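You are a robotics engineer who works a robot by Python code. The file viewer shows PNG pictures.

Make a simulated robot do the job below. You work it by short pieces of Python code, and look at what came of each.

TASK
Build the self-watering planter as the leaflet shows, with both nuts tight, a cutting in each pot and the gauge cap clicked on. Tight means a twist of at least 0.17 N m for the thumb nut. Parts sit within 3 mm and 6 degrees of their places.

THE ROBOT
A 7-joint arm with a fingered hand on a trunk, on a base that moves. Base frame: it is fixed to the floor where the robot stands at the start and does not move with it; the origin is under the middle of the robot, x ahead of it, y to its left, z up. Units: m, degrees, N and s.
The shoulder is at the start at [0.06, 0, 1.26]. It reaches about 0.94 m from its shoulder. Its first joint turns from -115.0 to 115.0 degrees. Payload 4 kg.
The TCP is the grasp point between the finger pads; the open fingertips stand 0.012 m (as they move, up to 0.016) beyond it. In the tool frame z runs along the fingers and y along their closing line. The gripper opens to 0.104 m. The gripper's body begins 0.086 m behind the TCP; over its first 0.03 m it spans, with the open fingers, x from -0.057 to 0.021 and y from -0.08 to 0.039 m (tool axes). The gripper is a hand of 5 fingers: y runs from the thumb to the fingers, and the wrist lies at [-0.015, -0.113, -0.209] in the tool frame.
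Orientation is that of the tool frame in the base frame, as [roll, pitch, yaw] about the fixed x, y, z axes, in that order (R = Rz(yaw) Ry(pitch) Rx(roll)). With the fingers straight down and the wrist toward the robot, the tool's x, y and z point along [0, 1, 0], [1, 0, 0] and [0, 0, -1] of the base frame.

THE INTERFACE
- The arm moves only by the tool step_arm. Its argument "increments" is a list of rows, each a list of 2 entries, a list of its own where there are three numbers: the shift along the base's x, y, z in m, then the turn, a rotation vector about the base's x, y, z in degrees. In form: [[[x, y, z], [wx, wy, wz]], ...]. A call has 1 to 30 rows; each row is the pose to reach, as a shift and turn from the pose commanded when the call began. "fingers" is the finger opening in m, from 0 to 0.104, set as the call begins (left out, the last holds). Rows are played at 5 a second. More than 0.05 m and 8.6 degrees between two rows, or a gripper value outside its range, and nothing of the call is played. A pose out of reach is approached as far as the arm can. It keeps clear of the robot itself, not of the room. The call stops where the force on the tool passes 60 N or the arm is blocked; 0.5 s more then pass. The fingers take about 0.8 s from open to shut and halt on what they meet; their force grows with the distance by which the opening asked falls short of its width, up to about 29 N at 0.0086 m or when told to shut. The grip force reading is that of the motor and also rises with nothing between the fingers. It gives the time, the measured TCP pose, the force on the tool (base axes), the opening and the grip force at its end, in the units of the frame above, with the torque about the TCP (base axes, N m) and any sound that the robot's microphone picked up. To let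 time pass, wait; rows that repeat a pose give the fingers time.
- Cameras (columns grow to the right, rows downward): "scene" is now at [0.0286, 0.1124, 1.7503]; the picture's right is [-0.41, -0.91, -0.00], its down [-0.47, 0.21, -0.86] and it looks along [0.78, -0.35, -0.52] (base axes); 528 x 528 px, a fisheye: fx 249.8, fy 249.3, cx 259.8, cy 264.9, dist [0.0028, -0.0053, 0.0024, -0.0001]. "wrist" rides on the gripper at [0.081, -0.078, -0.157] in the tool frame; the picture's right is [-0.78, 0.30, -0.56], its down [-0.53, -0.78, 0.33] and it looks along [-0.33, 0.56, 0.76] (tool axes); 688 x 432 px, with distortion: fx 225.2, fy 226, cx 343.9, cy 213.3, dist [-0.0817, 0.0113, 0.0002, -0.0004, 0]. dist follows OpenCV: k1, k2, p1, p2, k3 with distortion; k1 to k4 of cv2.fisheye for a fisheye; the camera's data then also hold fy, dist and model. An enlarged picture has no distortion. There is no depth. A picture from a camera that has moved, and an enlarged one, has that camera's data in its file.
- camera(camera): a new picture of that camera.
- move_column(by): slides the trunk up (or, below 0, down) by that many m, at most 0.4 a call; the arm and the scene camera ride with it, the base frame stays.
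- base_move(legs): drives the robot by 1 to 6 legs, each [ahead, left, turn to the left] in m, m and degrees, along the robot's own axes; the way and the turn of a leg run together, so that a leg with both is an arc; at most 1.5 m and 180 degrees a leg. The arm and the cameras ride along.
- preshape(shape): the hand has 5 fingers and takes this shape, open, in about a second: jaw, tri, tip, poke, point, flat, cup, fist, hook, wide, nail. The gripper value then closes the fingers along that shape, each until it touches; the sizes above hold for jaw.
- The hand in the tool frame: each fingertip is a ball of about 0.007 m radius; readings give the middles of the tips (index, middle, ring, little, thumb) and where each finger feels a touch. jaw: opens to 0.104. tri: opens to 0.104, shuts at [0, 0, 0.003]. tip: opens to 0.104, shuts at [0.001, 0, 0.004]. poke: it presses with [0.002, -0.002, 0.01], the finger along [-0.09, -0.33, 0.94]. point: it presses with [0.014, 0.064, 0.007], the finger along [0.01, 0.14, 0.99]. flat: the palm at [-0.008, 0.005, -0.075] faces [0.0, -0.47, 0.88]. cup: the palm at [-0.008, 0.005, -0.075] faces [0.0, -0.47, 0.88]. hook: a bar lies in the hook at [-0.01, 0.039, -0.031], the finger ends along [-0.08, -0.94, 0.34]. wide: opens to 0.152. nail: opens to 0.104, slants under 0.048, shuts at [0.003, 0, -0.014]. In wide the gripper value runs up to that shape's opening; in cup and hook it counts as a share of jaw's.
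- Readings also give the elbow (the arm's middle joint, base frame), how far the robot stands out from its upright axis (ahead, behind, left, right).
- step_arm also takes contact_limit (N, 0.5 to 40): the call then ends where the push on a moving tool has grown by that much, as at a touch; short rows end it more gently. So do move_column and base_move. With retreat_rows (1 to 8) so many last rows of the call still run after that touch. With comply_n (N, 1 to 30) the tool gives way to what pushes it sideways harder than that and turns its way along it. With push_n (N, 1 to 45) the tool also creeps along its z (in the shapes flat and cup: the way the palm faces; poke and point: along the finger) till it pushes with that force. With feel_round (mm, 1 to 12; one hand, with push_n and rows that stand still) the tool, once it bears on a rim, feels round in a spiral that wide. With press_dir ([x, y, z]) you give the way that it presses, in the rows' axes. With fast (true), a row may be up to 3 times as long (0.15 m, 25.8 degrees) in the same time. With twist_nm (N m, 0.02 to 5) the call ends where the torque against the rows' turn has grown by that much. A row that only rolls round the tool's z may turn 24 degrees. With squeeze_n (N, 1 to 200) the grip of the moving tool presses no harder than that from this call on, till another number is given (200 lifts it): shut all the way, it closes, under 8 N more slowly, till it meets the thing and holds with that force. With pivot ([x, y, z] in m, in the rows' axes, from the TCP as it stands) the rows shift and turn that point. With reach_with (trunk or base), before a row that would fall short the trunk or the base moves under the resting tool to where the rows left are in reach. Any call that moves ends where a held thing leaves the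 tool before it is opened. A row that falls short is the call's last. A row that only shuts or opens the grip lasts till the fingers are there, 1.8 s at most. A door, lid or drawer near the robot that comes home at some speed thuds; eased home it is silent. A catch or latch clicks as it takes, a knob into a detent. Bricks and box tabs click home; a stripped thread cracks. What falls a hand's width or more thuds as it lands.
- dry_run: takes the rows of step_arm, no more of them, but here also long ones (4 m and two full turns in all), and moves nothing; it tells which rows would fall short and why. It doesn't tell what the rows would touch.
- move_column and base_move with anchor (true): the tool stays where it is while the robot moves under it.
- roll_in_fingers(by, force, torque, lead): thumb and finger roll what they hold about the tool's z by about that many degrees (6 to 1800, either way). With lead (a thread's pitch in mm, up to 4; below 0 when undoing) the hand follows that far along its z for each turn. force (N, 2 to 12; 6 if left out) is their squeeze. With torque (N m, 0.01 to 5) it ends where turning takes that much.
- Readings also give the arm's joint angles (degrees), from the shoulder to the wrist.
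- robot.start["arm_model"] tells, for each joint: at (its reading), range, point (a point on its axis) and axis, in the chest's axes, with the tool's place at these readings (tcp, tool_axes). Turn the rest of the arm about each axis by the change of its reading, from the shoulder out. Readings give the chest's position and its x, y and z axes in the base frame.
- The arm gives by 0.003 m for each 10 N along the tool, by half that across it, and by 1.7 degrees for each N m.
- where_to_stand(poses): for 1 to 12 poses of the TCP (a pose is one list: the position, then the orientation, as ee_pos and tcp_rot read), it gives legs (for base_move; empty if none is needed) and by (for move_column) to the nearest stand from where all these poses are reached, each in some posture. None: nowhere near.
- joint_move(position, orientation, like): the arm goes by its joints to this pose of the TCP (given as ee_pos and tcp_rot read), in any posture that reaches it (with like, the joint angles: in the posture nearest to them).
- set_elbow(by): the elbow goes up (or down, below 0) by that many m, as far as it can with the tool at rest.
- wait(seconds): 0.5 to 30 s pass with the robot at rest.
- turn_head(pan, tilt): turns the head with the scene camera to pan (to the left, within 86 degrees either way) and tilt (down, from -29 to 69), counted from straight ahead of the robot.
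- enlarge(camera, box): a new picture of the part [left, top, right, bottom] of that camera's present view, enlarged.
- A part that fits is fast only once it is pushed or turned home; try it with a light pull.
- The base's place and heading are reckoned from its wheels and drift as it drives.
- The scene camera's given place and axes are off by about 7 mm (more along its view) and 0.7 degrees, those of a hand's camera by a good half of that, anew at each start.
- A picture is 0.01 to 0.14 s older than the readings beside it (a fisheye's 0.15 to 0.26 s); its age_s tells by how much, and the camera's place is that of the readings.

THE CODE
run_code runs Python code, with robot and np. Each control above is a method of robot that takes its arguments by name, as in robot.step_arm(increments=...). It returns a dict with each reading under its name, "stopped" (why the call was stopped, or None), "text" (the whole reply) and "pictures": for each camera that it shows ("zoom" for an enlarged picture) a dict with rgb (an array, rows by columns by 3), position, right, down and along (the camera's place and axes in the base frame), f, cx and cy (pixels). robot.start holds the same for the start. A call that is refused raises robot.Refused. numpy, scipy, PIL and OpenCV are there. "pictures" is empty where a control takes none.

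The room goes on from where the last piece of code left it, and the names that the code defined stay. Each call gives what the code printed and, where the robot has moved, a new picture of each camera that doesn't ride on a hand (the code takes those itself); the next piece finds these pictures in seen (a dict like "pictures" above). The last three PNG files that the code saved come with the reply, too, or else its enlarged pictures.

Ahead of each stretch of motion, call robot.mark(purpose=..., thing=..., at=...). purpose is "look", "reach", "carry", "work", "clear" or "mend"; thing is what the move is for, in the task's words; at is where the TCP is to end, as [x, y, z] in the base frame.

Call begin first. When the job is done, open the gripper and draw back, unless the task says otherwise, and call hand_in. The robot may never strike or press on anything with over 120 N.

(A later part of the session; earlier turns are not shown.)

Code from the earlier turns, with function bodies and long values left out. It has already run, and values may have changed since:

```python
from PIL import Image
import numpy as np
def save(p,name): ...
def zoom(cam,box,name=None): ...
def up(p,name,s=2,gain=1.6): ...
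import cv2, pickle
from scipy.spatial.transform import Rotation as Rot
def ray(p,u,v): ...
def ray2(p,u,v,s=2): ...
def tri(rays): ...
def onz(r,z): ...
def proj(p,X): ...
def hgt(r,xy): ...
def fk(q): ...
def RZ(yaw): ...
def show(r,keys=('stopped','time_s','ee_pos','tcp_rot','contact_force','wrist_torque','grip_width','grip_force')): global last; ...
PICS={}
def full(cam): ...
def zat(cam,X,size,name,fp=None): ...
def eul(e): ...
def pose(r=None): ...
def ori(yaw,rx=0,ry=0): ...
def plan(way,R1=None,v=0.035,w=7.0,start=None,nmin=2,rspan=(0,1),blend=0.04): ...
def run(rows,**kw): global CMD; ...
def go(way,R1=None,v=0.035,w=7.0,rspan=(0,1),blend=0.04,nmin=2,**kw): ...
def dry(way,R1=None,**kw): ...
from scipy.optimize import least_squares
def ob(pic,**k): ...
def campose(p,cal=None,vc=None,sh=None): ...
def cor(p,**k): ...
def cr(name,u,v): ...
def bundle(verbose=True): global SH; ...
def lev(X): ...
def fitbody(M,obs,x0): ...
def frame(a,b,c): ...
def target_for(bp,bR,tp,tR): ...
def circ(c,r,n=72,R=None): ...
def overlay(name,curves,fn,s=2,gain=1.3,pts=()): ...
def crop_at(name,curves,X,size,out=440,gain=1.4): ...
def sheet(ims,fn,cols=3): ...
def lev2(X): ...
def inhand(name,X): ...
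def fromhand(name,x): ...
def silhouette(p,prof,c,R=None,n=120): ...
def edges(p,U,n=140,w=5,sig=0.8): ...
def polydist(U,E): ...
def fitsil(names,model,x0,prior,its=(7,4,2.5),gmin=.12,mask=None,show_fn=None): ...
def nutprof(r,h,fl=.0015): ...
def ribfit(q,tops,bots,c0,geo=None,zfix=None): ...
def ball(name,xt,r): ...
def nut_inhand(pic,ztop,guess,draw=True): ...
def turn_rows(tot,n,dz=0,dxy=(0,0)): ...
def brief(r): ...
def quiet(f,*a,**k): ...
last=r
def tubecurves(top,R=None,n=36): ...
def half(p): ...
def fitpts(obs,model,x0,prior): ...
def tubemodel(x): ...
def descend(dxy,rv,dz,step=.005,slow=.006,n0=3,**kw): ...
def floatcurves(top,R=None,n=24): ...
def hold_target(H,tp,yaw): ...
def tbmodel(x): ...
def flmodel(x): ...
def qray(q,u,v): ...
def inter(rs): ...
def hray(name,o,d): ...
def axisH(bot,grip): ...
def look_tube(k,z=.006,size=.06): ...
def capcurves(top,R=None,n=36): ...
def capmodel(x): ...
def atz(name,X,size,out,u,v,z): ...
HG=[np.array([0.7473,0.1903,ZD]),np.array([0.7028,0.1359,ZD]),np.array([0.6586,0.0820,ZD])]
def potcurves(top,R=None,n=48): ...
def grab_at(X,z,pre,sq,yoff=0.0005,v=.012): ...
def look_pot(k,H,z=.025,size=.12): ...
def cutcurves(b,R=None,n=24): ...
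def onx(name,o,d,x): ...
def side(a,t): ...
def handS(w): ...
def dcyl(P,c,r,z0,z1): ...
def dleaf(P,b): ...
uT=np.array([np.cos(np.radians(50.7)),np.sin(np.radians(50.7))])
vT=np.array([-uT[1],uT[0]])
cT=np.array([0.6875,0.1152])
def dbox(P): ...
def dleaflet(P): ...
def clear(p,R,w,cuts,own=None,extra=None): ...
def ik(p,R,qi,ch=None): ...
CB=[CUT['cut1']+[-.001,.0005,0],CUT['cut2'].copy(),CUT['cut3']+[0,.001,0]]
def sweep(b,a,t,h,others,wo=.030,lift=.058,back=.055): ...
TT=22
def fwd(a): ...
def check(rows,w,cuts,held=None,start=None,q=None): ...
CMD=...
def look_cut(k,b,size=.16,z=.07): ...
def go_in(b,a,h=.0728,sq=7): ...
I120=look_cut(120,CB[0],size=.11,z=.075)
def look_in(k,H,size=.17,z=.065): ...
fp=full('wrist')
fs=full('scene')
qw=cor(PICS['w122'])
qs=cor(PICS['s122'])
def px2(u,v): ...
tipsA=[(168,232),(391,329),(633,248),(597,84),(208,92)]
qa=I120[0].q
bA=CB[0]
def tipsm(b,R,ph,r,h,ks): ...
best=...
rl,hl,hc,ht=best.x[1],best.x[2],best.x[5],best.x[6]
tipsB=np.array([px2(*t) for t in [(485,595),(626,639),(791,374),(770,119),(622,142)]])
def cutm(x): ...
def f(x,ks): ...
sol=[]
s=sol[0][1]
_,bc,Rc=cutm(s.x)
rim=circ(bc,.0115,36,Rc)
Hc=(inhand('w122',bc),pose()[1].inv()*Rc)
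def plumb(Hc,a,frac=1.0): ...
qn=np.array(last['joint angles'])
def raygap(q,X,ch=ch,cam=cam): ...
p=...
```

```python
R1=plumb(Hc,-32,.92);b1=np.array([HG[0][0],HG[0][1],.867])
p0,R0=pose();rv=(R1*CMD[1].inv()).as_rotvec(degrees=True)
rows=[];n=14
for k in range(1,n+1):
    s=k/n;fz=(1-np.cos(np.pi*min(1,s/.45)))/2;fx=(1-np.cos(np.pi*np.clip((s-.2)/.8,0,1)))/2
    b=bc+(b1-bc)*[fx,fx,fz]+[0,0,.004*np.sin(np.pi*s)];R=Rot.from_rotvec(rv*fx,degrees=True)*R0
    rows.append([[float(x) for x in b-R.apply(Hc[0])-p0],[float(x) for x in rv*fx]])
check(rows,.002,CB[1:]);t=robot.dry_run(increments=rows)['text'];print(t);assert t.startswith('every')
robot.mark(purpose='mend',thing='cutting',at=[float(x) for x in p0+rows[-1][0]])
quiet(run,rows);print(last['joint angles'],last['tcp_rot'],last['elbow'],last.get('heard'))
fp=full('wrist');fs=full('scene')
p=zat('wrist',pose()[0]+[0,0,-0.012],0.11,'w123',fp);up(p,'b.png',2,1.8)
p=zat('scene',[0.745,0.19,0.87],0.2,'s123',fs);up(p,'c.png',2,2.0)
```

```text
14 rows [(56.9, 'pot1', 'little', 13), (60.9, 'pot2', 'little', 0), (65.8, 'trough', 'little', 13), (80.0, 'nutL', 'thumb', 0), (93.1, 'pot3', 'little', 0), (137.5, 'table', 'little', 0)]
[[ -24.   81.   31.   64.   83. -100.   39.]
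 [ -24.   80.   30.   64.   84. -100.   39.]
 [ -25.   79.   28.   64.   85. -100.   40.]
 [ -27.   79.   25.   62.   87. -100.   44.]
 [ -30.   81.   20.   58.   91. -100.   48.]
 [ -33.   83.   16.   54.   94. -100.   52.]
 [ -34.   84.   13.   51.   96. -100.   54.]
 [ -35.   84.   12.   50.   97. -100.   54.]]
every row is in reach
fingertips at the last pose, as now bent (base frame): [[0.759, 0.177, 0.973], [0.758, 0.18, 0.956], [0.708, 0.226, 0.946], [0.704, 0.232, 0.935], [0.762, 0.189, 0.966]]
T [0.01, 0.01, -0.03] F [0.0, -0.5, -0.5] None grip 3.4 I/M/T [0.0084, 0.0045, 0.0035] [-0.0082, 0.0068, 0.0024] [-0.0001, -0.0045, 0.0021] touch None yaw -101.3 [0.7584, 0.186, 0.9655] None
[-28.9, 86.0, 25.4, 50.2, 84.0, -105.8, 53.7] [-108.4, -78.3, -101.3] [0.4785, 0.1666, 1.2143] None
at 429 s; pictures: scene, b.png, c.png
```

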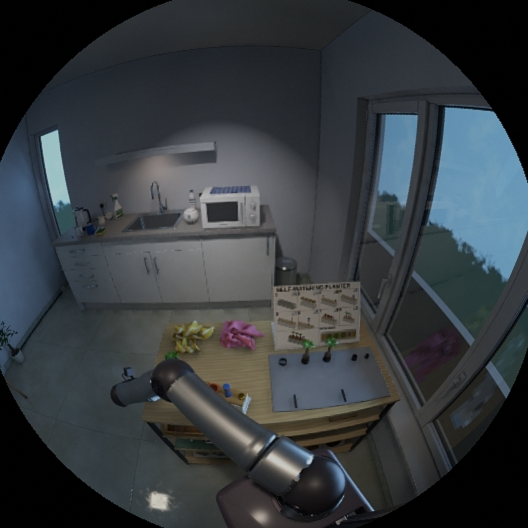

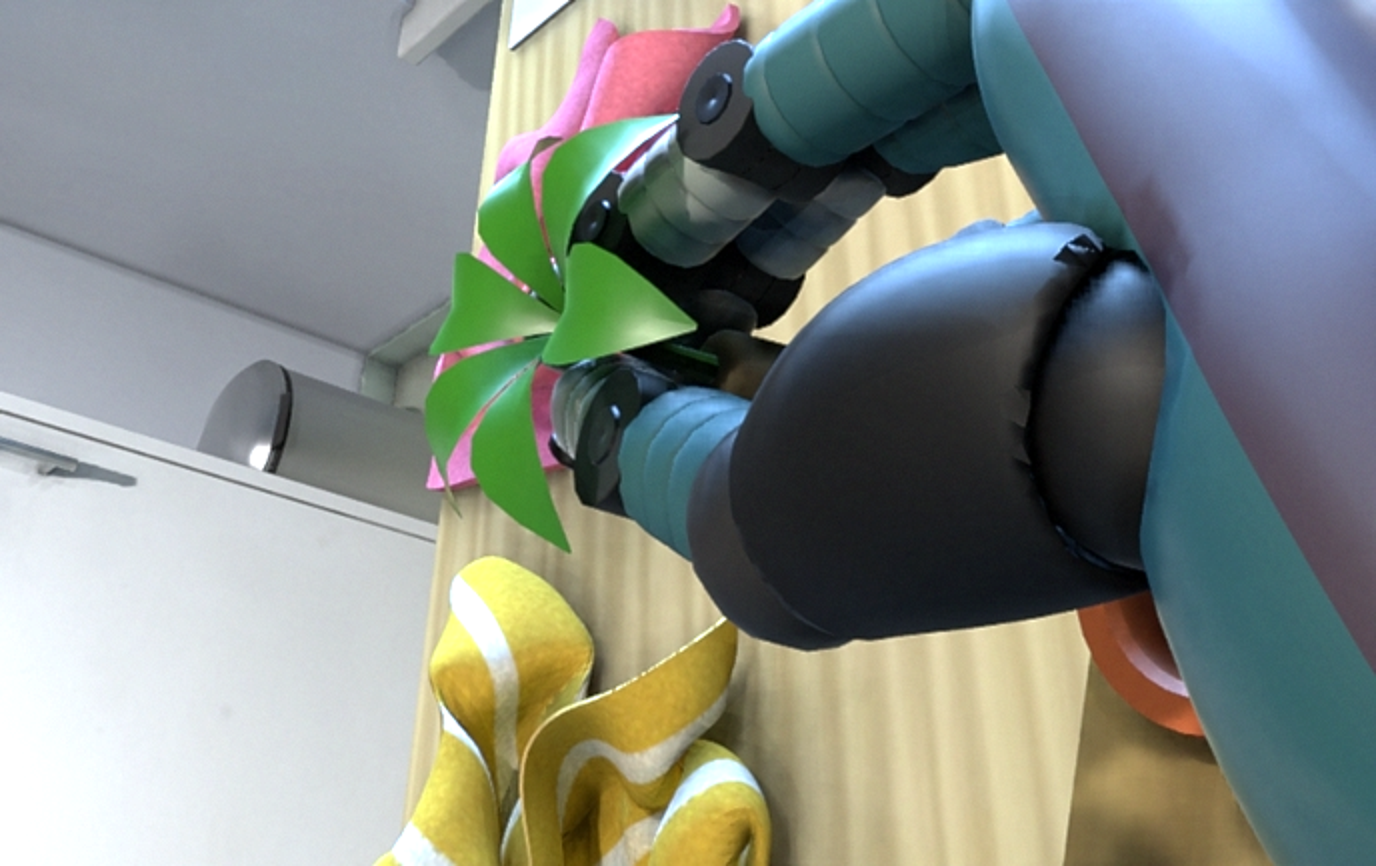

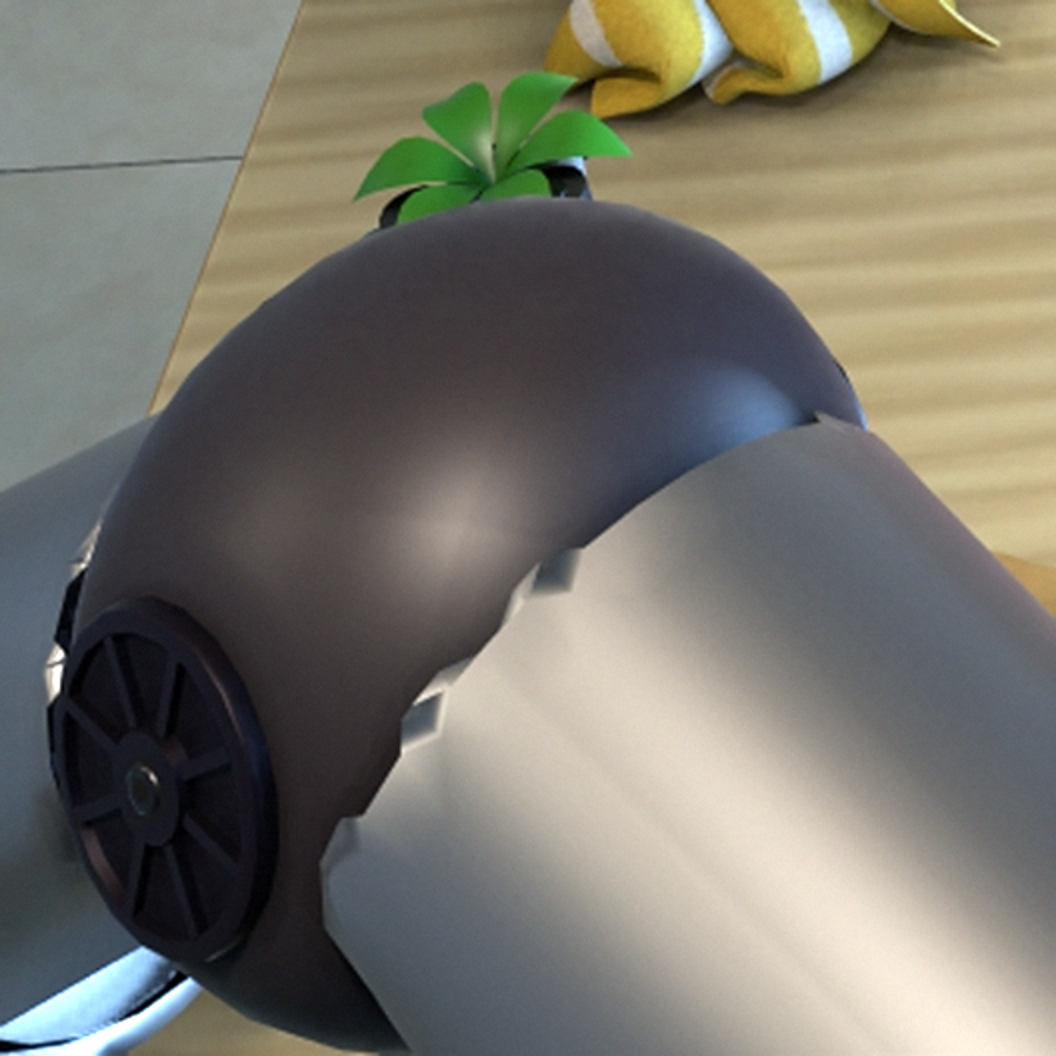

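```python
def fitcut(wn,tips,crown,foot,sn=None,stips=None,x0=None,verbose=True):
    qw=cor(PICS[wn]);T=np.array([px2(*t) for t in tips]);sc=qw['f']/1200
    if sn: qs=cor(PICS[sn]);ST=np.array([px2(*t) for t in stips])
    def f(x,ks):
        _,b,R=cutm(x)
        out=list((proj(qw,tipsm(b,R,x[5],rl,hl,ks))-T).ravel()/1.0)
        if crown: out+=list((proj(qw,(b+R.apply([0,0,hc]))[None])-px2(*crown)).ravel()/3)
        if foot: out+=list((proj(qw,(b+R.apply([0,0,ht]))[None])-px2(*foot)).ravel()/3)
        if sn:
            U=proj(qs,tipsm(b,R,x[5],rl,hl,range(6)))+x[6:8]
            for t in ST: out+=list((U[np.linalg.norm(U-t,axis=1).argmin()]-t)/1.0)
        return np.r_[out,x[6:8]/3]
    sol=[]
    for ph in np.radians(np.arange(0,360,60)):
        for sg in(1,-1):
            s=least_squares(f,[*x0,0,0,ph,0,0],args=([sg*k for k in range(len(tips))],),x_scale=[.01,.01,.01,.1,.1,.1,3,3],loss='soft_l1');sol.append((s.cost,s))
    s=min(sol,key=lambda t:t[0])[1];sd=np.sqrt(np.diag(np.linalg.inv(s.jac.T@s.jac)))
    _,b,R=cutm(s.x);print('base',b,'sd',np.round(sd[:3]*1000,1),'tilt',np.degrees(s.x[3:5]),'in hand',inhand(wn,b)*1000,'crown',inhand(wn,b+R.apply([0,0,hc]))*1000);print(np.round(s.fun,1))
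    return b,R
fitcut('w122',[(485,595),(626,639),(791,374),(770,119),(622,142)],(618,372),(797,426),x0=bc)
tp=[(461,517),(570,552),(697,327),(680,116),(562,139)]
b2,R2=fitcut('w123',tp,(556,325),(715,365),x0=b1)
b3,R3=fitcut('w123',tp,(556,325),(715,365),'s123',[(355,198),(423,113),(579,78),(635,155)],x0=b1)
print(HG[0])
```

```text
base [0.7003 0.1847 0.8495] sd [0.8 0.9 0.6] tilt [-4.1257 22.631 ] in hand [-96.6583  20.708   -5.3547] crown [12.3894 -2.7015 -9.8156]
[-0.1 -0.3 -0.1  0.2 -0.  -0.2 -0.1  0.2 -0.4 -0.   4.  -0.2  1.9  1.   0.   0. ]
base [0.7409 0.1886 0.8659] sd [1.  1.1 0.5] tilt [-0.1488  4.6051] in hand [-97.3284  25.5545 -10.111 ] crown [11.2067 -0.5058 -9.5784]
[-0.5 -0.1  0.2 -0.3  0.1  0.1 -0.7  0.   0.1 -0.2  4.3  0.5  1.6  1.5  0.   0. ]
base [0.741  0.1887 0.8659] sd [1.  1.1 0.4] tilt [-0.0629  4.6048] in hand [-97.3937  25.4232 -10.1282] crown [11.175  -0.4949 -9.5144]
[-0.4  0.1  0.2 -0.4  0.  -0.2 -0.9  0.   0.1  0.1  4.3  0.5  1.6  1.6 -0.2  2.2 10.7 -6.4  0.   0.  -1.5  0.4 -0.1 -1.8]
[0.7473 0.1903 0.8407]
at 429 s; pictures: none, as the robot has not moved
```

```python
dxy=np.array([0.7466,0.1902])-b3[:2]
rows=[[[float(dxy[0]*f),float(dxy[1]*f),-z],[0,0,0]] for f,z in((.2,.0005),(.55,.002),(.9,.0045),(1,.008),(1,.012),(1,.016),(1,.020),(1,.0235),(1,.025))]
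quiet(run,rows,contact_limit=3);print(last.get('heard'))
fp=full('wrist');p=zat('wrist',pose()[0]+[0,0,-0.012],0.11,'w124',fp);up(p,'b.png',2,1.8)
```

```text
T [-0.05, -0.02, 0.03] F [-0.5, -0.6, -0.8] None grip 3.3 I/M/T [0.0084, 0.0045, 0.0035] [-0.0082, 0.0068, 0.0024] [-0.0001, -0.0045, 0.0021] touch None yaw -101.2 [0.7638, 0.1858, 0.9394] None
None
at 431 s; pictures: scene, b.png
```

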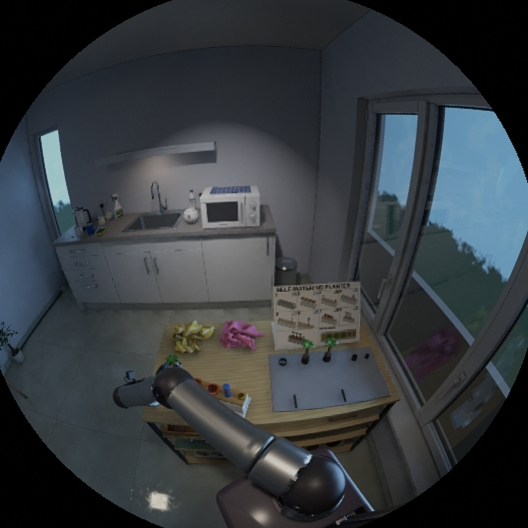

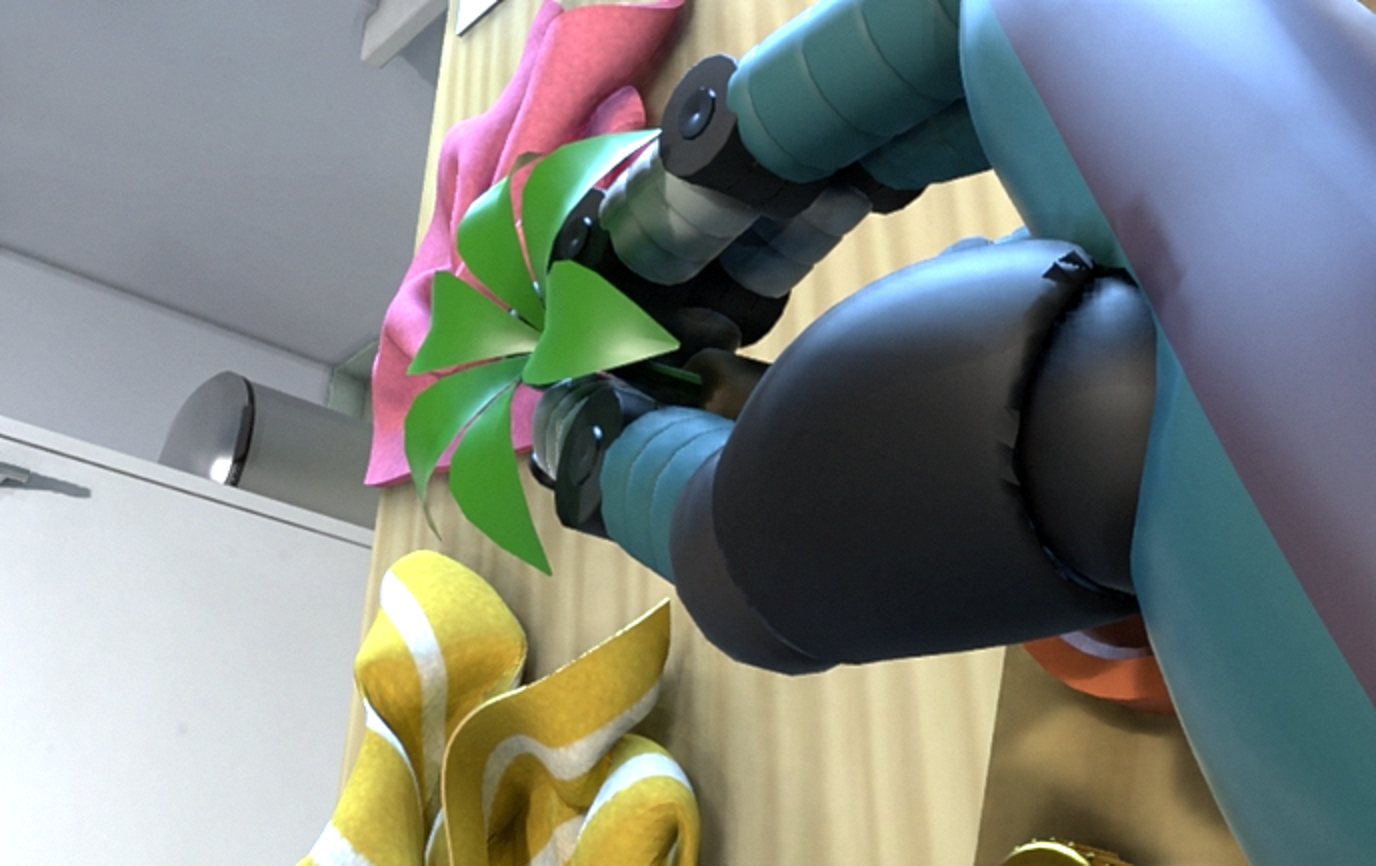

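```python
quiet(descend,[-.0025,0.001],[0,0,0],0.0365,n0=8,contact_limit=2.5);print(last.get('heard'))
print(clear(*pose(),.002,[])[:3])
fp=full('wrist');p=zat('wrist',pose()[0]+[0,0,-0.012],0.11,'w125',fp);up(p,'b.png',2,1.8)
```

```text
T [0.0, -0.01, -0.03] F [0.3, -1.1, -0.8] None grip 5.2 I/M/T [0.008, 0.004, 0.0036] [-0.0084, 0.0048, 0.0018] [-0.0001, -0.0045, 0.0021] touch None yaw -101.3 [0.7617, 0.1888, 0.9074] stopped in row 12: the held thing left the tool; the commanded pose is now the measured one
None
[(9.7, 'pot1', 'little'), (10.2, 'trough', 'little'), (27.0, 'pot2', 'ring')]
at 434 s; pictures: scene, b.png
```

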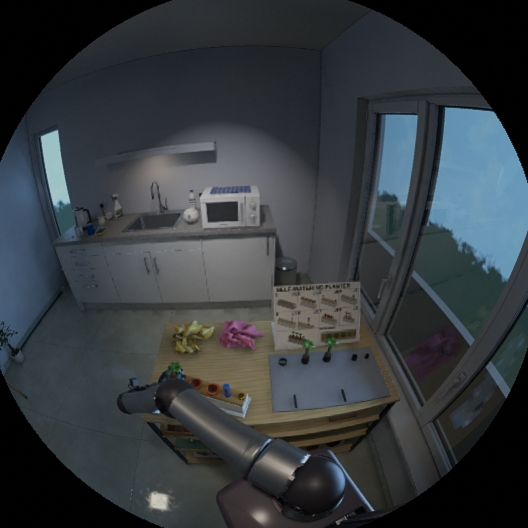

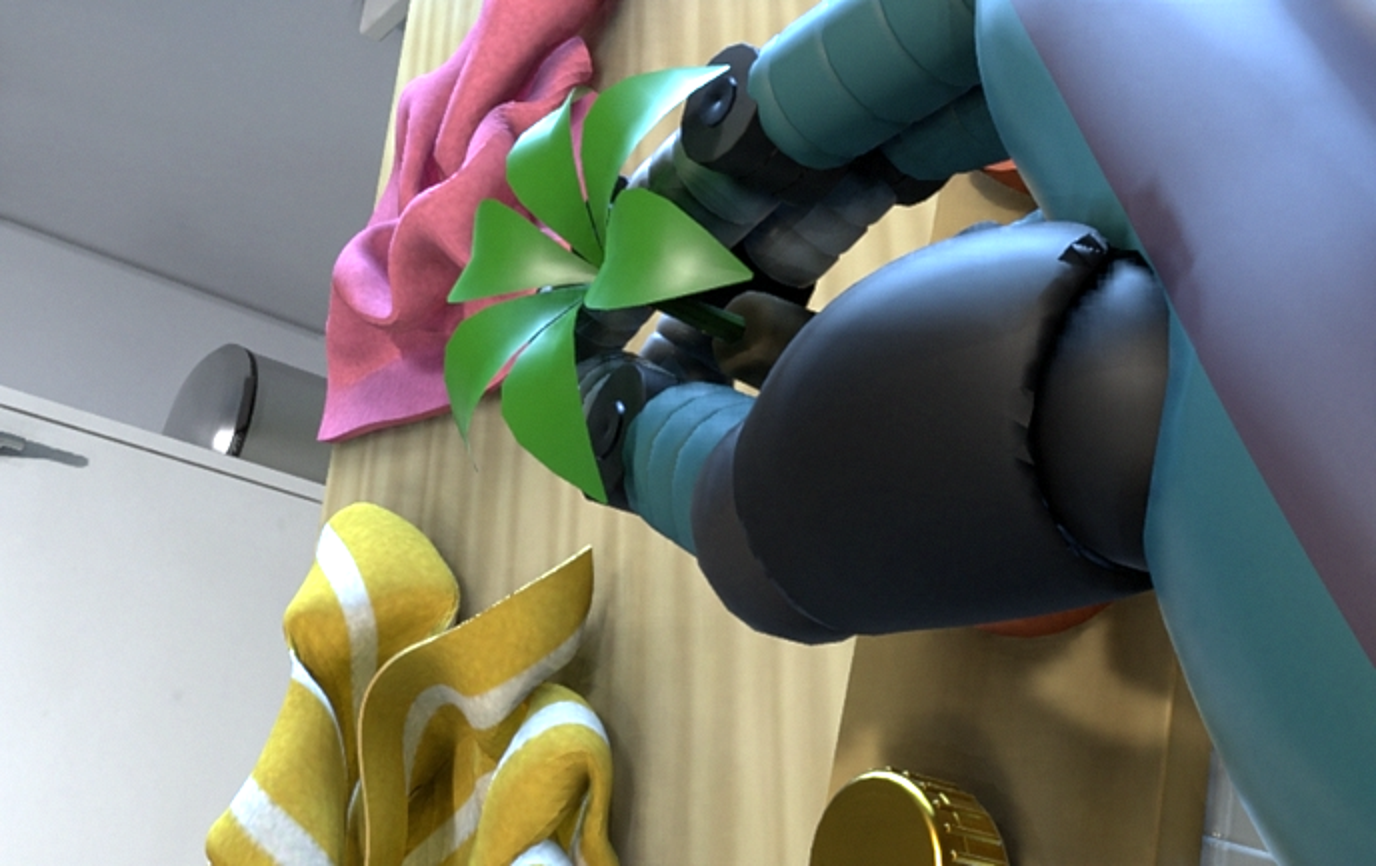

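```python
b4,R4=fitcut('w125',[(476,470),(606,504),(753,275),(730,66),(592,90)],(596,272),(740,327),x0=[.747,.19,.806])
p,R=pose();print(R.apply(np.eye(3)))
S,N=handS(.026);P=p+R.apply(S[:,:3])
for nm in('thumb','index','middle'):
    k=[i for i,n in enumerate(N) if n==nm][:13];print(nm,np.round((P[k,2]+S[k,3])*1000),np.round(np.linalg.norm(P[k,:2]-b4[:2],axis=1)*1000))
```

```text
base [0.7436 0.1904 0.8098] sd [1.1 1.2 0.4] tilt [-0.9646  0.2165] in hand [-95.2278  26.2831 -10.269 ] crown [ 13.6675   3.005  -17.9648]
[-0.4 -0.   0.1 -0.6  0.2  0.4 -0.7 -0.2  0.1 -0.2  3.   1.3  1.7  1.5  0.   0. ]
[[-0.0397 -0.1989  0.9792]
 [-0.4916 -0.8493 -0.1924]
 [ 0.8699 -0.489  -0.064 ]]
thumb [920. 921. 923. 924. 926. 927. 927. 929. 931. 933. 935. 937. 937.] [34. 33. 33. 35. 37. 39. 39. 43. 47. 52. 58. 63. 63.]
index [920. 920. 920. 921. 921. 921. 921. 922. 922. 923. 923. 924. 924.] [25. 23. 21. 20. 19. 19. 19. 20. 22. 25. 28. 31. 31.]
middle [902. 903. 903. 903. 903. 904. 904. 904. 904. 905. 905. 905. 905.] [22. 20. 17. 16. 15. 16. 16. 17. 20. 24. 27. 32. 32.]
at 434 s; pictures: none, as the robot has not moved
```

```python
for n,X0,rim,fl in(('w27_pot2',[0.5817,-0.3033,.8205],(256,229),(255.5,263)),('w99_p2',[0.5817,-0.3033,.8205],(260,212),(259.5,288))):
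    q=crop_at(n,[],np.array(X0)-[0,0,.02],0.09,out=500).q;o,d=qray(q,*rim);C=o+d*(.8205-o[2])/d[2]
    o,d=qray(q,*fl);t=((C-o)[:2]@d[:2])/(d[:2]@d[:2]);print(n,'floor z',(o+d*t)[2],'depth',.8205-(o+d*t)[2],'r',62/q['f']*t)
ZB=0.809;B=[np.array([h[0],h[1],ZB]) for h in HG]
p,R=pose();back=-R.apply([0,0,1])*[1,1,0];back/=np.linalg.norm(back);sh=R.apply([0,.005,0])+[0,0,-.003]
rows1=[[[float(x) for x in sh*f+back*s+[0,0,-.0*s]],[0,0,0]] for f,s in((.4,0),(.9,0),(1,.001),(1,.007),(1,.018),(1,.034),(1,.05),(1,.06))]
CMD=list(pose());check(rows1,.028,[b4]+CB[1:])
```

```text
w27_pot2 floor z 0.7810386150090912 depth 0.03946138499090879 r 0.012425970741156978
w99_p2 floor z 0.7787987853138468 depth 0.041701214686153176 r 0.012261066268799754
8 rows [(-3.8, 'leaf0', 'index', 0), (1.4, 'trunk0', 'middle', 0), (6.5, 'trough', 'little', 1), (9.0, 'pot1', 'little', 1), (21.3, 'pot2', 'ring', 2), (45.0, 'nutL', 'thumb', 2)]
[[ -34.   94.   17.   40.   91. -101.   54.]
 [ -34.   94.   16.   41.   92. -100.   54.]
 [ -34.   94.   15.   41.   93. -100.   54.]
 [ -35.   94.   14.   42.   94. -100.   55.]
 [ -36.   93.   13.   44.   96. -100.   56.]
 [ -38.   92.   12.   46.   99. -100.   58.]
 [ -40.   91.   10.   47.  102. -100.   59.]
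 [ -41.   91.    9.   48.  104. -100.   60.]
 [ -41.   91.    9.   48.  104. -100.   60.]]
at 434 s; pictures: none, as the robot has not moved
```

```python
robot.mark(purpose='clear',thing='cutting',at=[float(x) for x in CMD[0]+rows1[-1][0]])
quiet(run,rows1,fingers=0.028);print(last.get('heard'),last['joint angles'])
fp=full('wrist');p=zat('wrist',b4+[0,0,.07],0.17,'w126',fp)
im=crop_at('w126',cutcurves(B[0])+[circ(B[0]+[0,0,.044],.0256,48)],B[0]+[0,0,.07],.17,out=600,gain=1.6)
def handview(n):
    p=cor(PICS[n]);tc=PICS[n]['tcp'];R=eul(tc[1]);q=dict(p);q['position']=R.inv().apply(p['position']-tc[0])
    for k in('right','down','along'): q[k]=R.inv().apply(p[k])
    d=-q['position']/np.linalg.norm(q['position']);a=np.cross(d,[1,0,0]);a/=np.linalg.norm(a);b=np.cross(d,a)
    g=(np.arange(600)-299.5)/600*.08;G=g[None,:,None]*a+g[:,None,None]*b
    uv=proj(q,G.reshape(-1,3)).reshape(600,600,2).astype(np.float32)
    return Image.fromarray(cv2.remap(np.clip(p['rgb']*2.2,0,255).astype(np.uint8),uv[...,0],uv[...,1],cv2.INTER_CUBIC))
sheet([im,handview('w120'),handview('w125'),handview('w92'),handview('w119'),handview('w122')],'a.png',3)
```

```text
T [0.02, 0.01, 0.0] F [0.3, -0.1, 1.1] None grip 0.1 I/M/T [0.0083, 0.0204, 0.0039] [-0.0092, 0.021, 0.0034] [0.0003, -0.0219, 0.0027] touch None yaw -101.2 [0.7073, 0.2125, 0.9022] None
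None [-33.8, 93.4, 26.1, 47.9, 86.2, -107.8, 60.3]
at 436 s; pictures: scene, a.png
```

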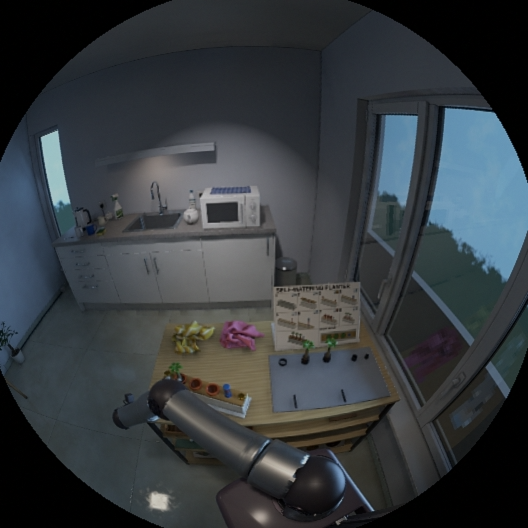

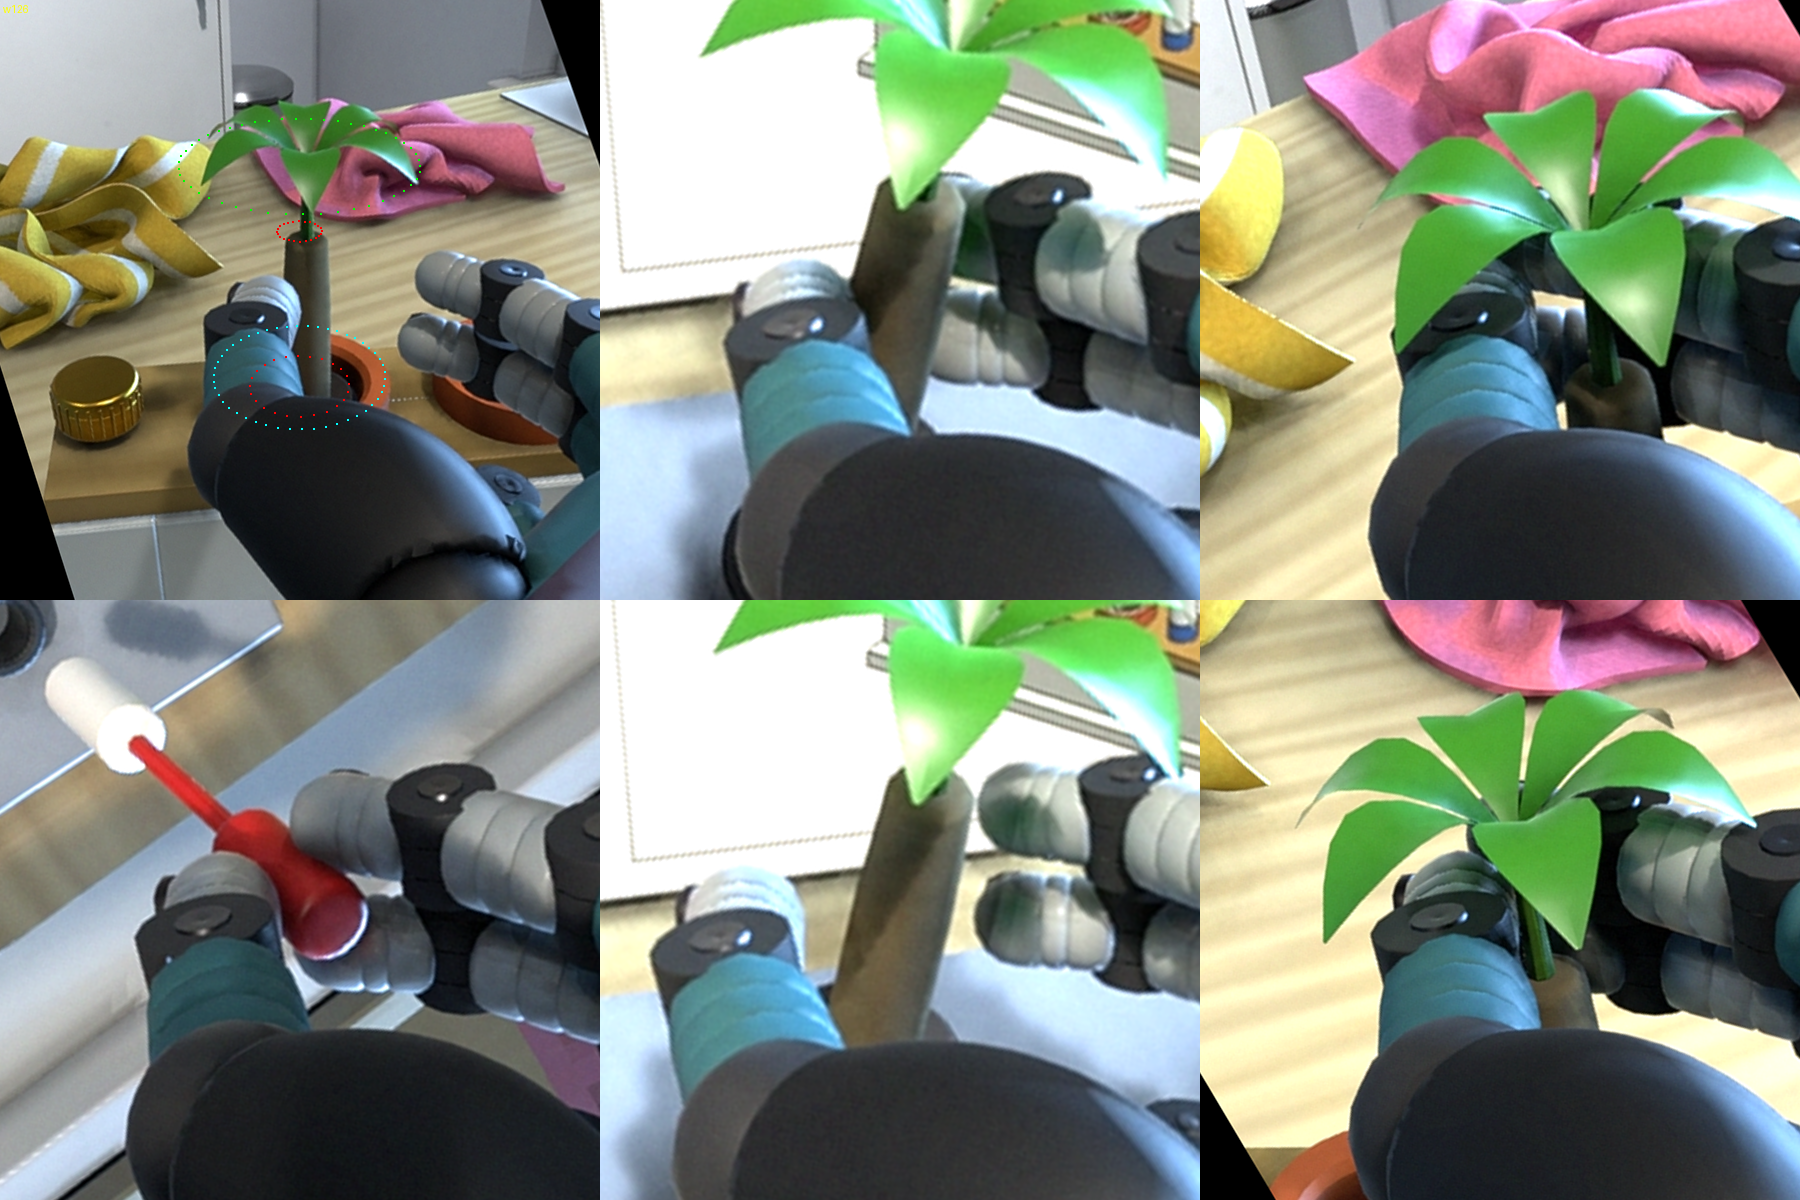

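```python
TT=17;a=-24;B0=np.array([0.7465,0.1903,0.810])
if np.linalg.norm(CMD[0]-pose()[0])>.003: CMD=list(pose())
G=CB[1]+[0,0,.072];pre=G-fwd(a)*.05
way=[CMD[0]+[-.012,0,.075],[0.635,-0.10,0.985],pre-fwd(a)*.012+[0,0.008,.07],pre]
rows=plan(way,side(a,TT),v=.04,w=6.5,rspan=(.05,.6),blend=.08)
check(rows,.03,[B0]+CB[1:]);print(robot.dry_run(increments=rows)['text'])
for i,aa in((1,(-30,-25)),(2,(-36,-32))):
    for x in aa: print(i,x,sweep(B[i],x,TT,.072,B[:i],wo=.028,lift=.08)[:4])
```

```text
21 rows [(10.3, 'leaf0', 'index', 0), (15.0, 'leaf1', 'index', 18), (32.6, 'trunk0', 'middle', 0), (32.8, 'table', 'little', 20), (34.1, 'trunk1', 'index', 20), (34.3, 'gauge', 'little', 7)]
[[ -40.   90.   12.   49.  101. -101.   60.]
 [ -36.   72.    9.   77.  103.  -95.   64.]
 [ -26.   61.    3.  104.   93.  -81.   71.]
 [ -13.   61.   -7.  116.   73.  -70.   79.]
 [   1.   74.  -17.  108.   52.  -64.   90.]
 [   6.   85.  -17.   96.   51.  -64.   92.]
 [   6.   85.  -17.   96.   51.  -64.   92.]]
every row is in reach
fingertips at the last pose, as now bent (base frame): [[0.636, -0.342, 0.844], [0.632, -0.34, 0.828], [0.586, -0.29, 0.83], [0.579, -0.285, 0.821], [0.651, -0.302, 0.837]]
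1 -30 [(8.4, 'ownleaf', 'index'), (10.4, 'pot2', 'middle'), (14.2, 'leaf0', 'thumb'), (17.0, 'trough', 'little')]
1 -25 [(8.4, 'ownleaf', 'index'), (10.4, 'pot2', 'middle'), (14.0, 'trough', 'little'), (17.1, 'leaf0', 'thumb')]
2 -36 [(8.4, 'ownleaf', 'index'), (9.8, 'leaf1', 'thumb'), (10.4, 'pot3', 'middle'), (13.2, 'gauge', 'index')]
2 -32 [(8.5, 'ownleaf', 'index'), (10.4, 'pot3', 'middle'), (11.4, 'gauge', 'index'), (12.4, 'leaf1', 'thumb')]
at 436 s; pictures: scene
```

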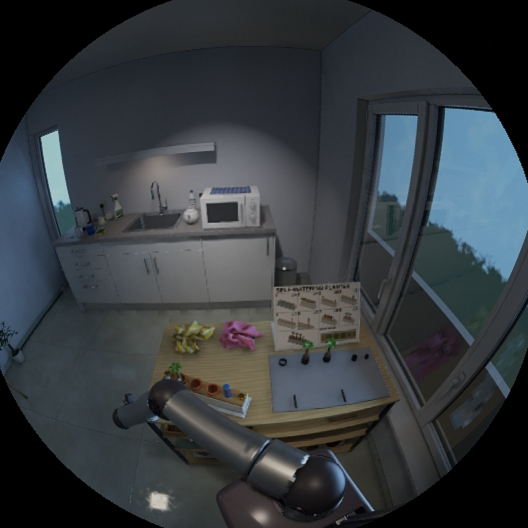

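```python
robot.mark(purpose='reach',thing='cutting',at=[float(x) for x in G])
quiet(run,rows,fingers=0.032);print(last['joint angles'],last['tcp_rot'],(CMD[0]-pose()[0])*1000,last.get('heard'))
I127=look_cut(127,CB[1])
fs=full('scene');zat('scene',B0+[0,0,.07],0.18,'s127_L',fs)
sheet([crop_at('s127_L',cutcurves(B0)+[circ(B0+[0,0,.0435],.0256,48)],B0+[0,0,.07],.16,out=700,gain=1.7)],'b.png',1)
```

```text
T [-0.01, -0.02, -0.02] F [0.4, -0.1, 0.2] None grip 0.0 I/M/T [0.0089, 0.0231, 0.004] [-0.0097, 0.0237, 0.0034] [0.0005, -0.0238, 0.0025] touch None yaw -24.2 [0.6395, -0.3214, 0.8376] None
[10.6, 83.5, -11.8, 96.5, 47.8, -67.5, 87.5] [-179.8, -72.8, -24.2] [-0.0733  1.4721  0.7   ] None
at 442 s; pictures: scene, a.png, b.png
```

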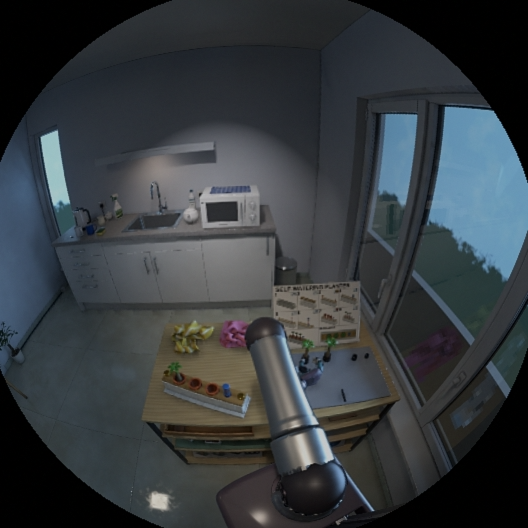

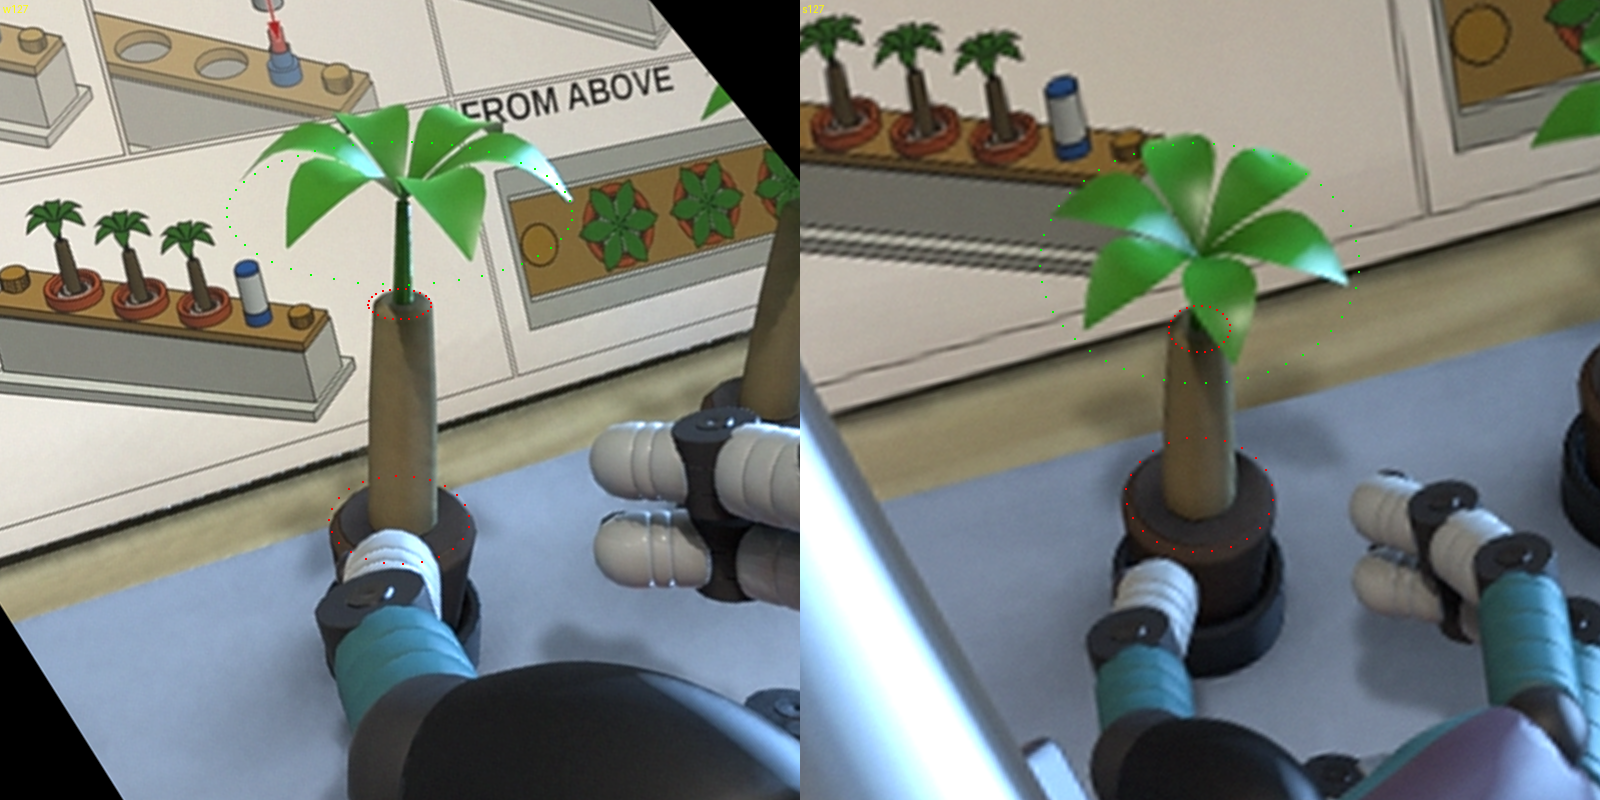

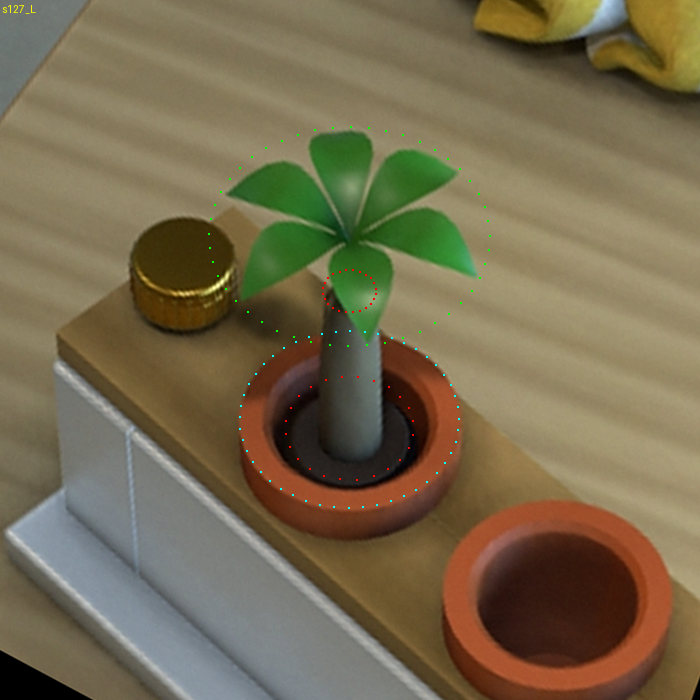

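```python
CB[1]=CB[1]+I127[0].q['right']*[1,1,0]*.0005
def go_in(b,a,h=.072,zt=.0035,yt=-.0005):
    p,R=pose();tgt=b+[0,0,h]-R.apply([0,yt,zt]);d=tgt-p;n=7
    s=(1-np.cos(np.pi*np.arange(1,n+1)/n))/2;al=fwd(a)*(d@fwd(a));la=d-al
    rows=[[[float(x) for x in al*s[k-1]+la*min(1,2*k/n)],[0,0,0]] for k in range(1,n+1)]
    quiet(run,rows,fingers=.024)
def trunk_in_hand(b):
    p,R=pose();o=R.inv().apply(b-p);d=R.inv().apply([0,0,1]);return (o-d*o[0]/d[0])*1000
go_in(CB[1],a);print('trunk in hand',trunk_in_hand(CB[1]))
I128=look_cut(128,CB[1],size=.11,z=.075)
```

```text
T [-0.01, 0.0, -0.01] F [0.0, -0.6, -0.6] None grip 0.0 I/M/T [0.0092, 0.019, 0.0032] [-0.0085, 0.0192, 0.0041] [0.0002, -0.02, 0.0037] touch None yaw -24.2 [0.6813, -0.3385, 0.839] None
trunk in hand [0.     0.5233 4.1786]
at 444 s; pictures: scene, a.png
```

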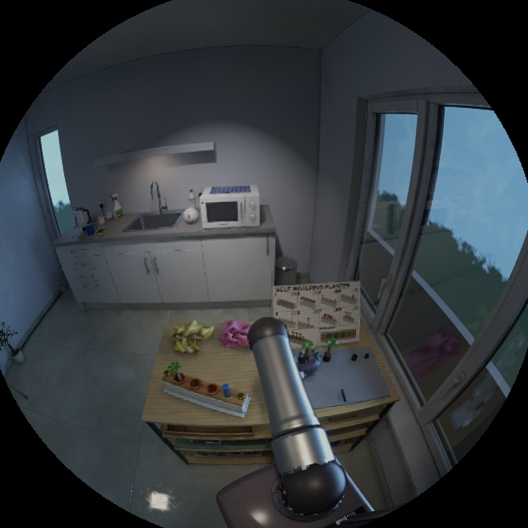

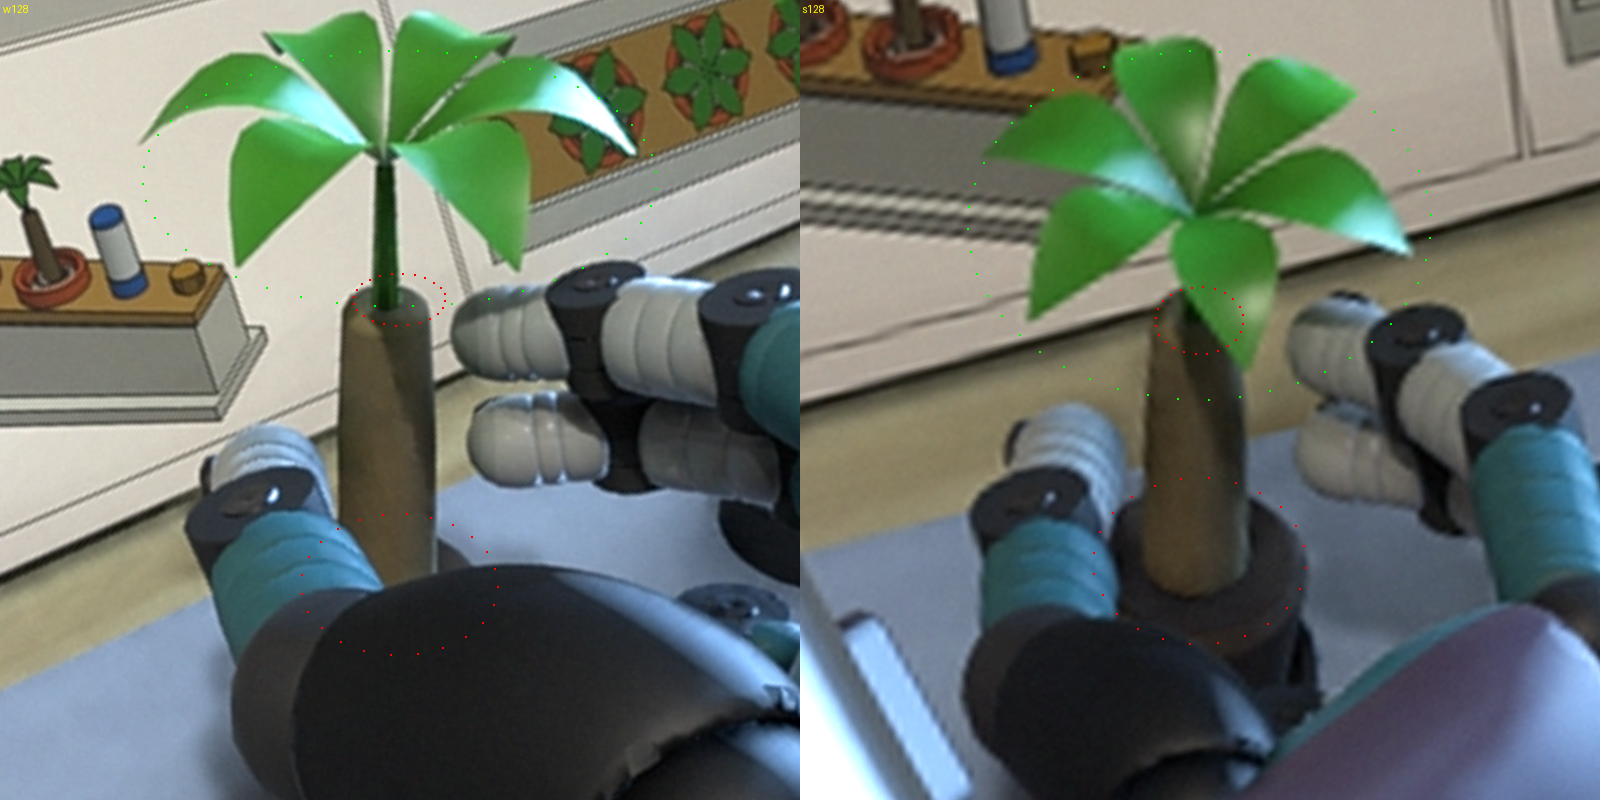

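```python
def tipcurves(name):
    out=[]
    for k in(0,1,4):
        c=fromhand(name,last['fingertips'][k]);q=cor(PICS[name]);d=c-q['position'];d/=np.linalg.norm(d);u_=np.cross(d,[0,0,1.]);u_/=np.linalg.norm(u_);v_=np.cross(d,u_)
        out+=[c+.007*(np.cos(t)*u_+np.sin(t)*v_) for t in np.linspace(0,2*np.pi,40)]
    return np.array(out)
def trunkcurves(b): return np.vstack([circ(b+[0,0,h],r,24) for r,h in((.0055,.0893),(.0068,.072),(.007,.0397))])
sheet([crop_at(n,[tipcurves(n),trunkcurves(CB[1])],CB[1]+[0,0,.07],.07,out=800,gain=1.9) for n in('w128','s128')],'a.png',2)
```

```text
at 444 s; pictures: a.png
```

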